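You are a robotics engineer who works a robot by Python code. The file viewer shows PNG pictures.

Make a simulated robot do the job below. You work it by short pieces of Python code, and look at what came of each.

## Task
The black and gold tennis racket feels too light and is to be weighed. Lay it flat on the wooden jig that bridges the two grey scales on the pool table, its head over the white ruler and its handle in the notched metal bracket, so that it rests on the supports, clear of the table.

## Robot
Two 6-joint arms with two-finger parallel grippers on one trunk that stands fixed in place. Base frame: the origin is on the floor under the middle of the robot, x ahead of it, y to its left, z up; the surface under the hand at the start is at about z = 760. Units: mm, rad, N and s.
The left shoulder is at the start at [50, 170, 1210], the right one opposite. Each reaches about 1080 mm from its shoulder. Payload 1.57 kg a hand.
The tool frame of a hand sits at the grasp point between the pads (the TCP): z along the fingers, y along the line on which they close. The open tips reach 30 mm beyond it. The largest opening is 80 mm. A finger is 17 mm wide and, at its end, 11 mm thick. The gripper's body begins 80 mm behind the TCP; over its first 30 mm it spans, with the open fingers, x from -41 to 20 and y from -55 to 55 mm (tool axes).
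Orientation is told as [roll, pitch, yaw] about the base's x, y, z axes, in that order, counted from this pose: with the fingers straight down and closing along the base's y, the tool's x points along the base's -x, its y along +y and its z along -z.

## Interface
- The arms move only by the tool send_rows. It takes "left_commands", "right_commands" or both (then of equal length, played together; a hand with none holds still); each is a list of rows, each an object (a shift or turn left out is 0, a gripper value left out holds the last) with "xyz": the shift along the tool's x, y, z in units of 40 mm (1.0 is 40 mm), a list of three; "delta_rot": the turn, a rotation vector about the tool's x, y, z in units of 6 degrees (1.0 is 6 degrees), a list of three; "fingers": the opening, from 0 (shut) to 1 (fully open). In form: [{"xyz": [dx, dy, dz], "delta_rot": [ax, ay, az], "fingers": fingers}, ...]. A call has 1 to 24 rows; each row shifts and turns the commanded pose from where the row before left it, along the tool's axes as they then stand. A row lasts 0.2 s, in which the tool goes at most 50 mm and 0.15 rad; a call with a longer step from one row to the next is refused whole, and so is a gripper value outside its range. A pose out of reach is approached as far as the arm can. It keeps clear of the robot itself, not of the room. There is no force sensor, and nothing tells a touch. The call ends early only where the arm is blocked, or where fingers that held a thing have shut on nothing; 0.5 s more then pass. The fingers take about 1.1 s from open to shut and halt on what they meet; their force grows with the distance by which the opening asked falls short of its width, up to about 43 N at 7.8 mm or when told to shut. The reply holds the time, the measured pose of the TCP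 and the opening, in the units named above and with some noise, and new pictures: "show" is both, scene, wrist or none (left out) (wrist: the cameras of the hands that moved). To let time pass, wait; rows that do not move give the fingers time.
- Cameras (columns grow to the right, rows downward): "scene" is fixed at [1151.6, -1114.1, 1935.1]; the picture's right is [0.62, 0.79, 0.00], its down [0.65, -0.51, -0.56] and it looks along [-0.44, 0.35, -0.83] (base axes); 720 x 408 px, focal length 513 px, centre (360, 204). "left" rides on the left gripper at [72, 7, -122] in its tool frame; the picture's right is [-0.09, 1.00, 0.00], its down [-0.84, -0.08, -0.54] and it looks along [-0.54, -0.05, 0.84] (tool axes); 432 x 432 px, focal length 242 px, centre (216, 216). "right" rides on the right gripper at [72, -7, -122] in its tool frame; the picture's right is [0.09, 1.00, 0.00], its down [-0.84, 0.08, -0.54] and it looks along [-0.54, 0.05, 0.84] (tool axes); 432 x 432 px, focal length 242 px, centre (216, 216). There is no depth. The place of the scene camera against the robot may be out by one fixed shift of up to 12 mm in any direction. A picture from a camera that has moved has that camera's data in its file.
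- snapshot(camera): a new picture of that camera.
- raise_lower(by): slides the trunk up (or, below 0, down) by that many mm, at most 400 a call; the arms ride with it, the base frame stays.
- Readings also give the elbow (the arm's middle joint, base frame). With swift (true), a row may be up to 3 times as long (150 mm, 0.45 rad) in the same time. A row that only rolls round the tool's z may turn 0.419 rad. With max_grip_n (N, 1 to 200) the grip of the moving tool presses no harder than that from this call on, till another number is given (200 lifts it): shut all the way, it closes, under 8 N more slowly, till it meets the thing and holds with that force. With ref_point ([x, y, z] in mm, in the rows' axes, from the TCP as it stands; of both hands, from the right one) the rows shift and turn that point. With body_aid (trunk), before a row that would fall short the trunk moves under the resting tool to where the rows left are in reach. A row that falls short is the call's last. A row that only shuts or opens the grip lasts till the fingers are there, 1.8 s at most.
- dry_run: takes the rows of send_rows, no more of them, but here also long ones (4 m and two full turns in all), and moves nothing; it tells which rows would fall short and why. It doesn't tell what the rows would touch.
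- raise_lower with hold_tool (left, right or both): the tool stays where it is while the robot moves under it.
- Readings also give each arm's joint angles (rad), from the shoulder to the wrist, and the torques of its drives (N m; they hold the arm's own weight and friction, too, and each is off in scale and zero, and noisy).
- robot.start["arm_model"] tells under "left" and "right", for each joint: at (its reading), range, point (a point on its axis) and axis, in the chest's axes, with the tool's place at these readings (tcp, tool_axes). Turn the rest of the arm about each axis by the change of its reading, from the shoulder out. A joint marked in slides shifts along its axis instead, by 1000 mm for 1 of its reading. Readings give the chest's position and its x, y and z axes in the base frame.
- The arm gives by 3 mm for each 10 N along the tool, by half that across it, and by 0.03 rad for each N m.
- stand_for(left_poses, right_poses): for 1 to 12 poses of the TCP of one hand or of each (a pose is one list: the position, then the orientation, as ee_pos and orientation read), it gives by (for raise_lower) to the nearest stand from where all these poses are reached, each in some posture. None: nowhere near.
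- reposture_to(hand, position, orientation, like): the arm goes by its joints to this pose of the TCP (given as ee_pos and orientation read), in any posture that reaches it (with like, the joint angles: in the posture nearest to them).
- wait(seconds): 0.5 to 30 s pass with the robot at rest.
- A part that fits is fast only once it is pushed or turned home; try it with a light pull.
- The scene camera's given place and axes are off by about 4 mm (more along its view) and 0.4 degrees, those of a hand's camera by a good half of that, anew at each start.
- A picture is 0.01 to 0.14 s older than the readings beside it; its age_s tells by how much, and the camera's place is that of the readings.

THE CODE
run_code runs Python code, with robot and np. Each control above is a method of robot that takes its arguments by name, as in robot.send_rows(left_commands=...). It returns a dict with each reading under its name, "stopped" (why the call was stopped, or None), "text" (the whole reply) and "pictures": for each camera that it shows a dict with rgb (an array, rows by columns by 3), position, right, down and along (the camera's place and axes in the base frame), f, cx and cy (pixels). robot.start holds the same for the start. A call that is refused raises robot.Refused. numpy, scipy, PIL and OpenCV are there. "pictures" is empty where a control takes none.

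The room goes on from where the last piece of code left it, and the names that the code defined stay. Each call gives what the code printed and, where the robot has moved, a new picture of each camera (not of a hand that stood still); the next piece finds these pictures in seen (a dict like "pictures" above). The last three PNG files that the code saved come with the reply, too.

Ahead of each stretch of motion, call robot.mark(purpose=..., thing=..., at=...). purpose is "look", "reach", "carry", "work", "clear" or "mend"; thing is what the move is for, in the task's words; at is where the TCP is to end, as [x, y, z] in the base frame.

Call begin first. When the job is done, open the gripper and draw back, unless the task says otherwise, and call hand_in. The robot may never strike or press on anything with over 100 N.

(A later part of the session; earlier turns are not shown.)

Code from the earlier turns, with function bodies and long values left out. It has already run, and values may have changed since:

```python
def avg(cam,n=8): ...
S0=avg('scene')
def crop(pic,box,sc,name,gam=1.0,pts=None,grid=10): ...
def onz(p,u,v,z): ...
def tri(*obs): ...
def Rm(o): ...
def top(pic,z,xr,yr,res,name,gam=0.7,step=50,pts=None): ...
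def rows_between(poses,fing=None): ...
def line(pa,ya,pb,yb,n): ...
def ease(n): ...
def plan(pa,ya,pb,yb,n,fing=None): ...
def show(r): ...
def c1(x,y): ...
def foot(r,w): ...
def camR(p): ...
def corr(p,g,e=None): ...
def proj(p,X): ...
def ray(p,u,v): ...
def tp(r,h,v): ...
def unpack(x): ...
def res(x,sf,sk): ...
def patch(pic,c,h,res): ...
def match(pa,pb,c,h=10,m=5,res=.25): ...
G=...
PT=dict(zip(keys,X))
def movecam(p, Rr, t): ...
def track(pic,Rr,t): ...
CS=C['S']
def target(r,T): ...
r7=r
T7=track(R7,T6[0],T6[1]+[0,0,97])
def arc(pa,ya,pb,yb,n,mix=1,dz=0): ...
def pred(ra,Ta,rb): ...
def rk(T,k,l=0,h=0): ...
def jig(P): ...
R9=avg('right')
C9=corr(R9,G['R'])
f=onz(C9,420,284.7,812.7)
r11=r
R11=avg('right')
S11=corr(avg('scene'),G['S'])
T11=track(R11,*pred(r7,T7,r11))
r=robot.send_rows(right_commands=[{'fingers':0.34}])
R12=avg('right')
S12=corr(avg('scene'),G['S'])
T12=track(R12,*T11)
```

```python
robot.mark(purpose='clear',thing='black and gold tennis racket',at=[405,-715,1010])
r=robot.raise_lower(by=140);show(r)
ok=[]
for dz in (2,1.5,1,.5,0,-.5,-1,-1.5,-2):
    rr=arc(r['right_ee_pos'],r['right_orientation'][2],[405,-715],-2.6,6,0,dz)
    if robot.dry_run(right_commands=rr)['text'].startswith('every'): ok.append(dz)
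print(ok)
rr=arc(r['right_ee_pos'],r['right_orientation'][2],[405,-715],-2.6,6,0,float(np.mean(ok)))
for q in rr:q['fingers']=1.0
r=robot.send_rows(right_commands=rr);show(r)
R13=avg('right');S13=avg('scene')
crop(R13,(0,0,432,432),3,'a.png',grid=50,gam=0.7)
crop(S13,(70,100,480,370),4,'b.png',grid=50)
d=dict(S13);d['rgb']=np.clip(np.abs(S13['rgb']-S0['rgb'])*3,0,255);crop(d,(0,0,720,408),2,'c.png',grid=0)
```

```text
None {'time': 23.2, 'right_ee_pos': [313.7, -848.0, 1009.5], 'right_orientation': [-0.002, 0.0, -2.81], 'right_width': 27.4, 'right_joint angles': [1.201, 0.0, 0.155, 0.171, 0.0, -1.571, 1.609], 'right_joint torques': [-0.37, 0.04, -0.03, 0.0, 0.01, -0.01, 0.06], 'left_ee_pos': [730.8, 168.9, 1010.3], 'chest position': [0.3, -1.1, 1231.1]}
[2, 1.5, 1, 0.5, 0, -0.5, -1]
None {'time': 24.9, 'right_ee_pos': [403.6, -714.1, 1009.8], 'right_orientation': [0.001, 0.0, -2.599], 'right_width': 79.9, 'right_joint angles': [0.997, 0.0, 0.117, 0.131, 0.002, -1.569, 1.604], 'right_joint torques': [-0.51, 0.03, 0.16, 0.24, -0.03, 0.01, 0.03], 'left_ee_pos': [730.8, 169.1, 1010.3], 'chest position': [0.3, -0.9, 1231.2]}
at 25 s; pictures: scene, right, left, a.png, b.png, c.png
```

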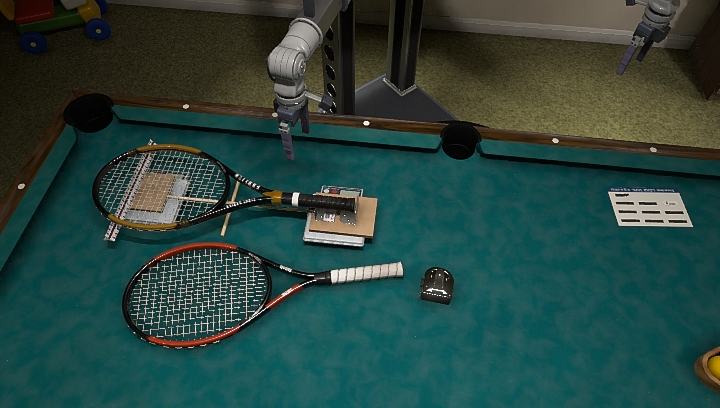

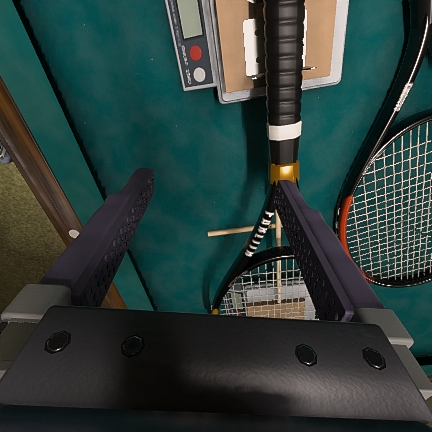

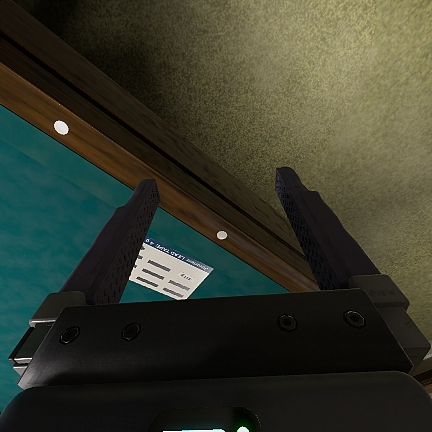

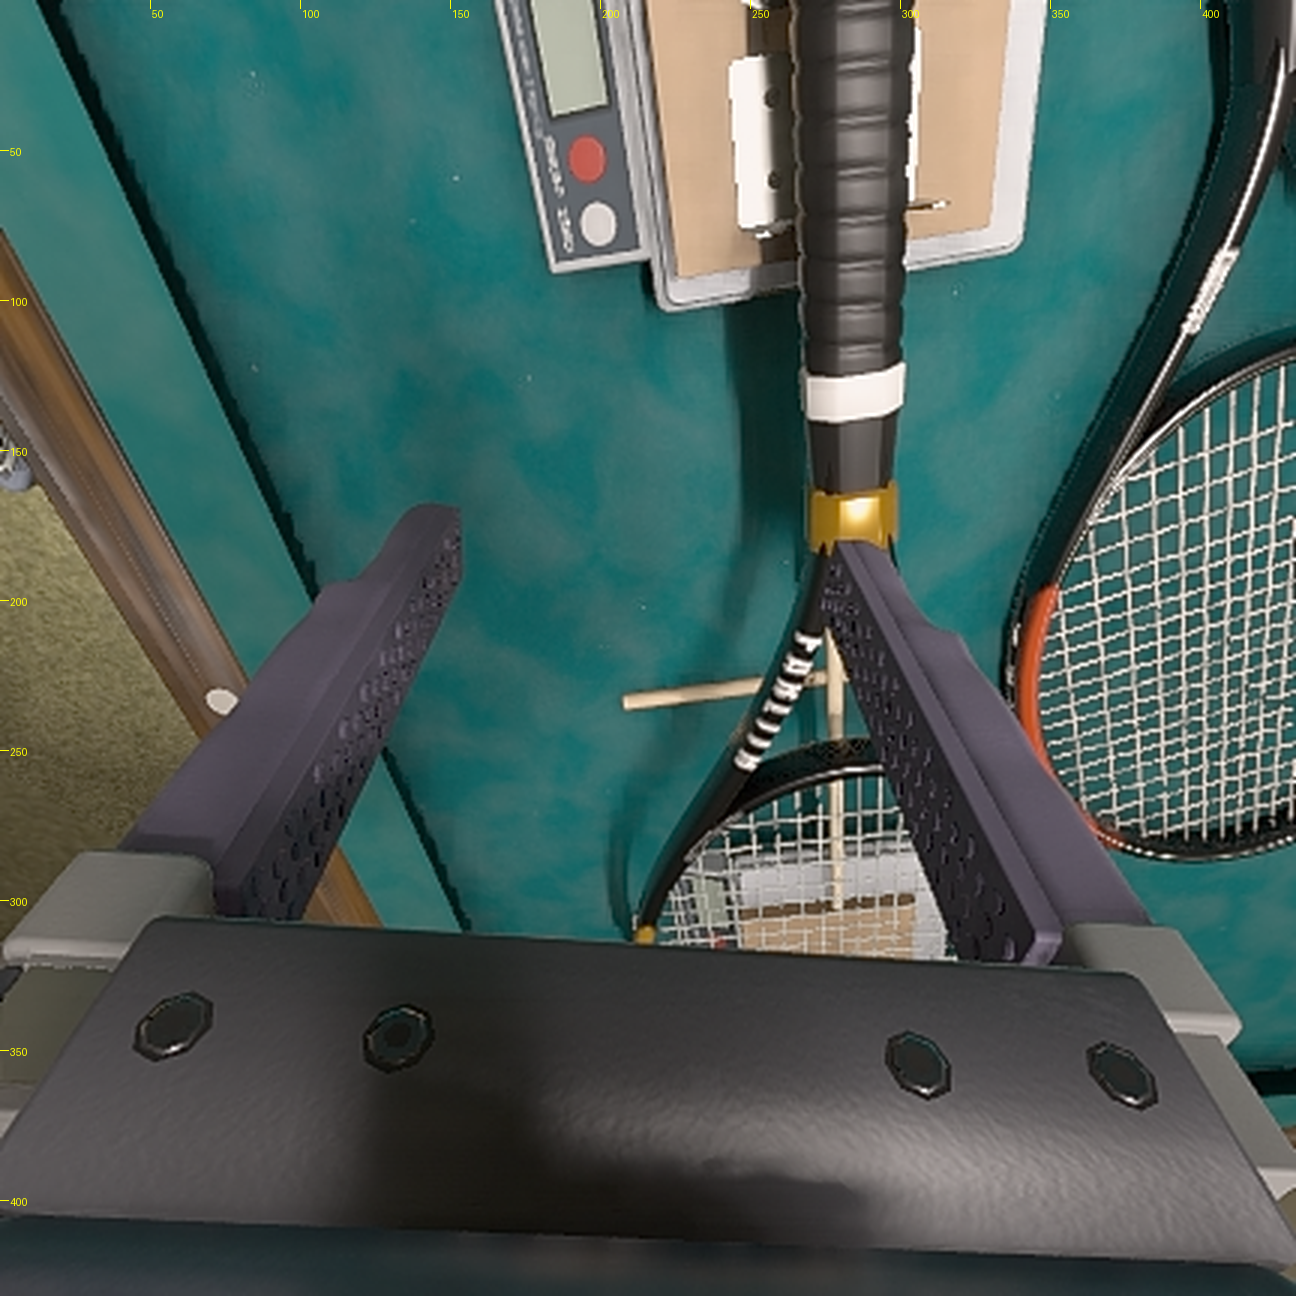

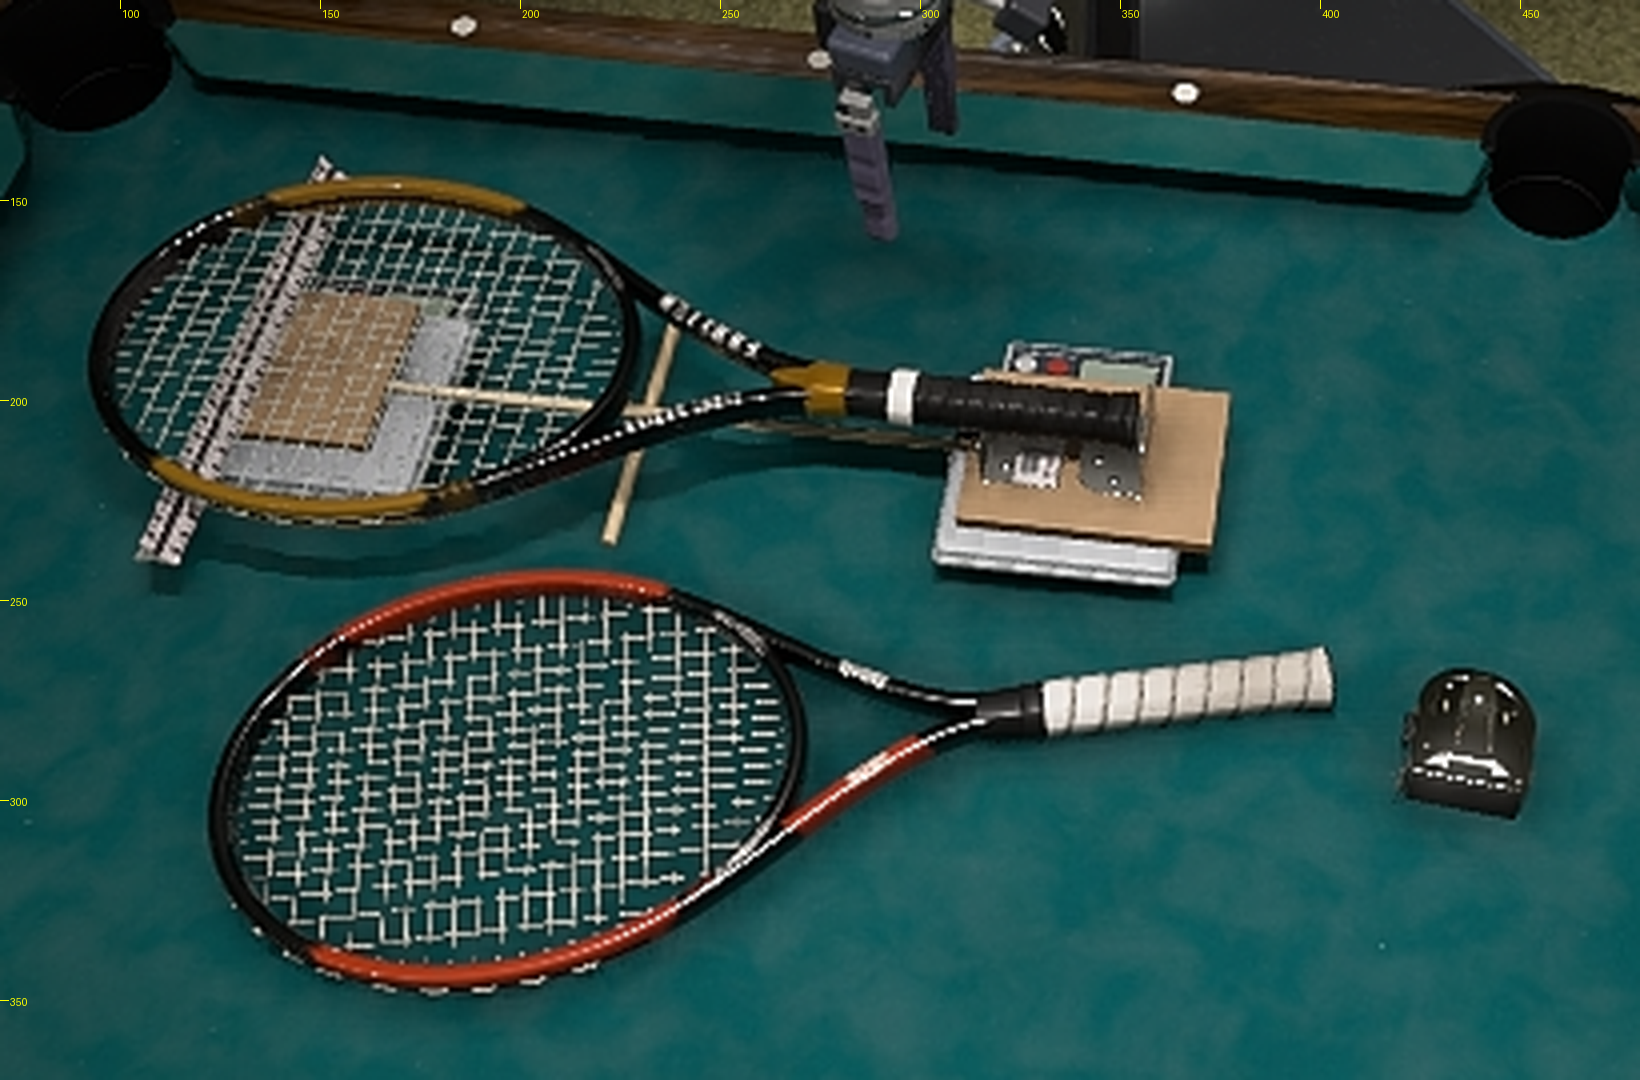

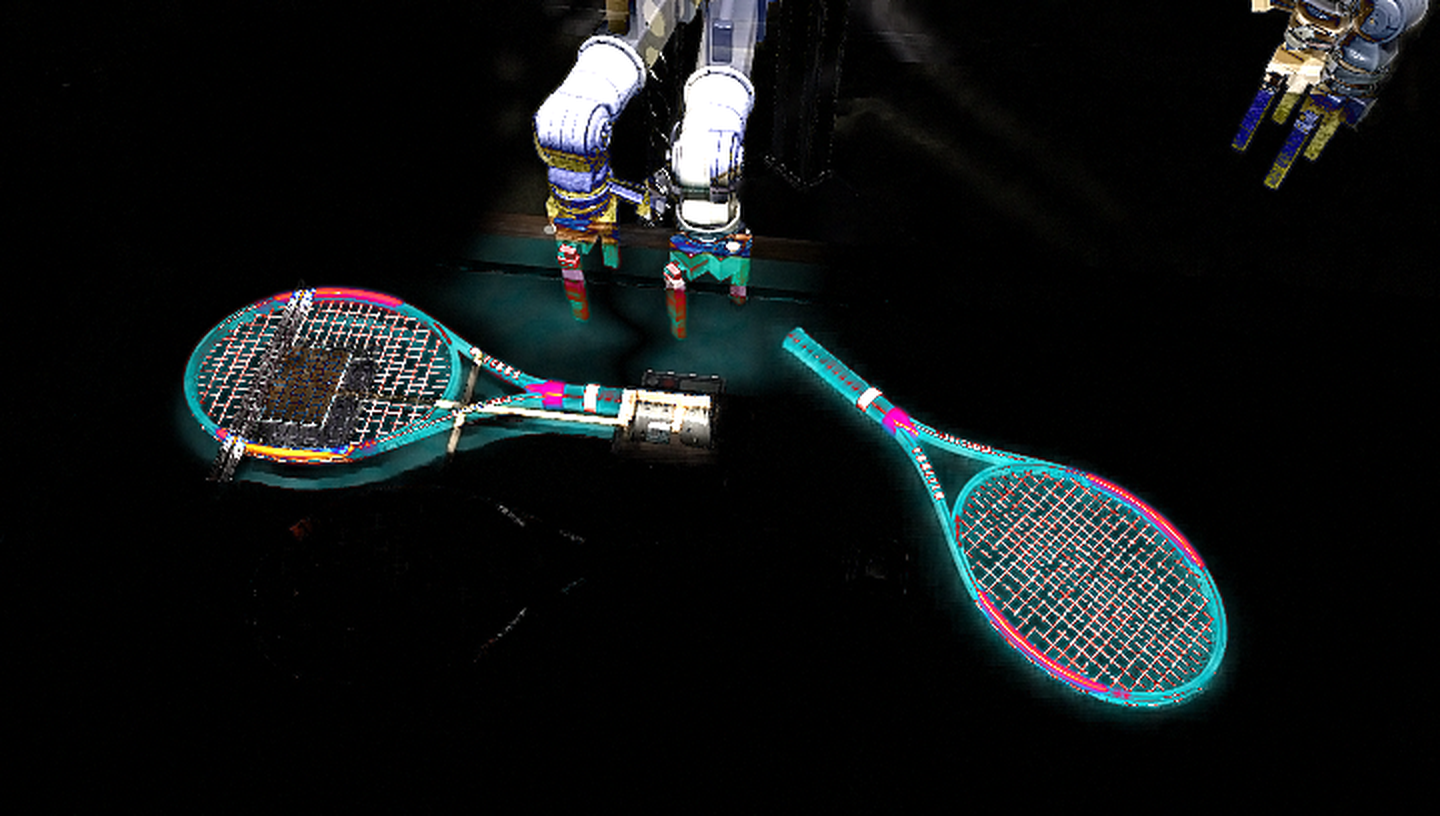

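Request:
hand_in()

```text
Handed in.
```

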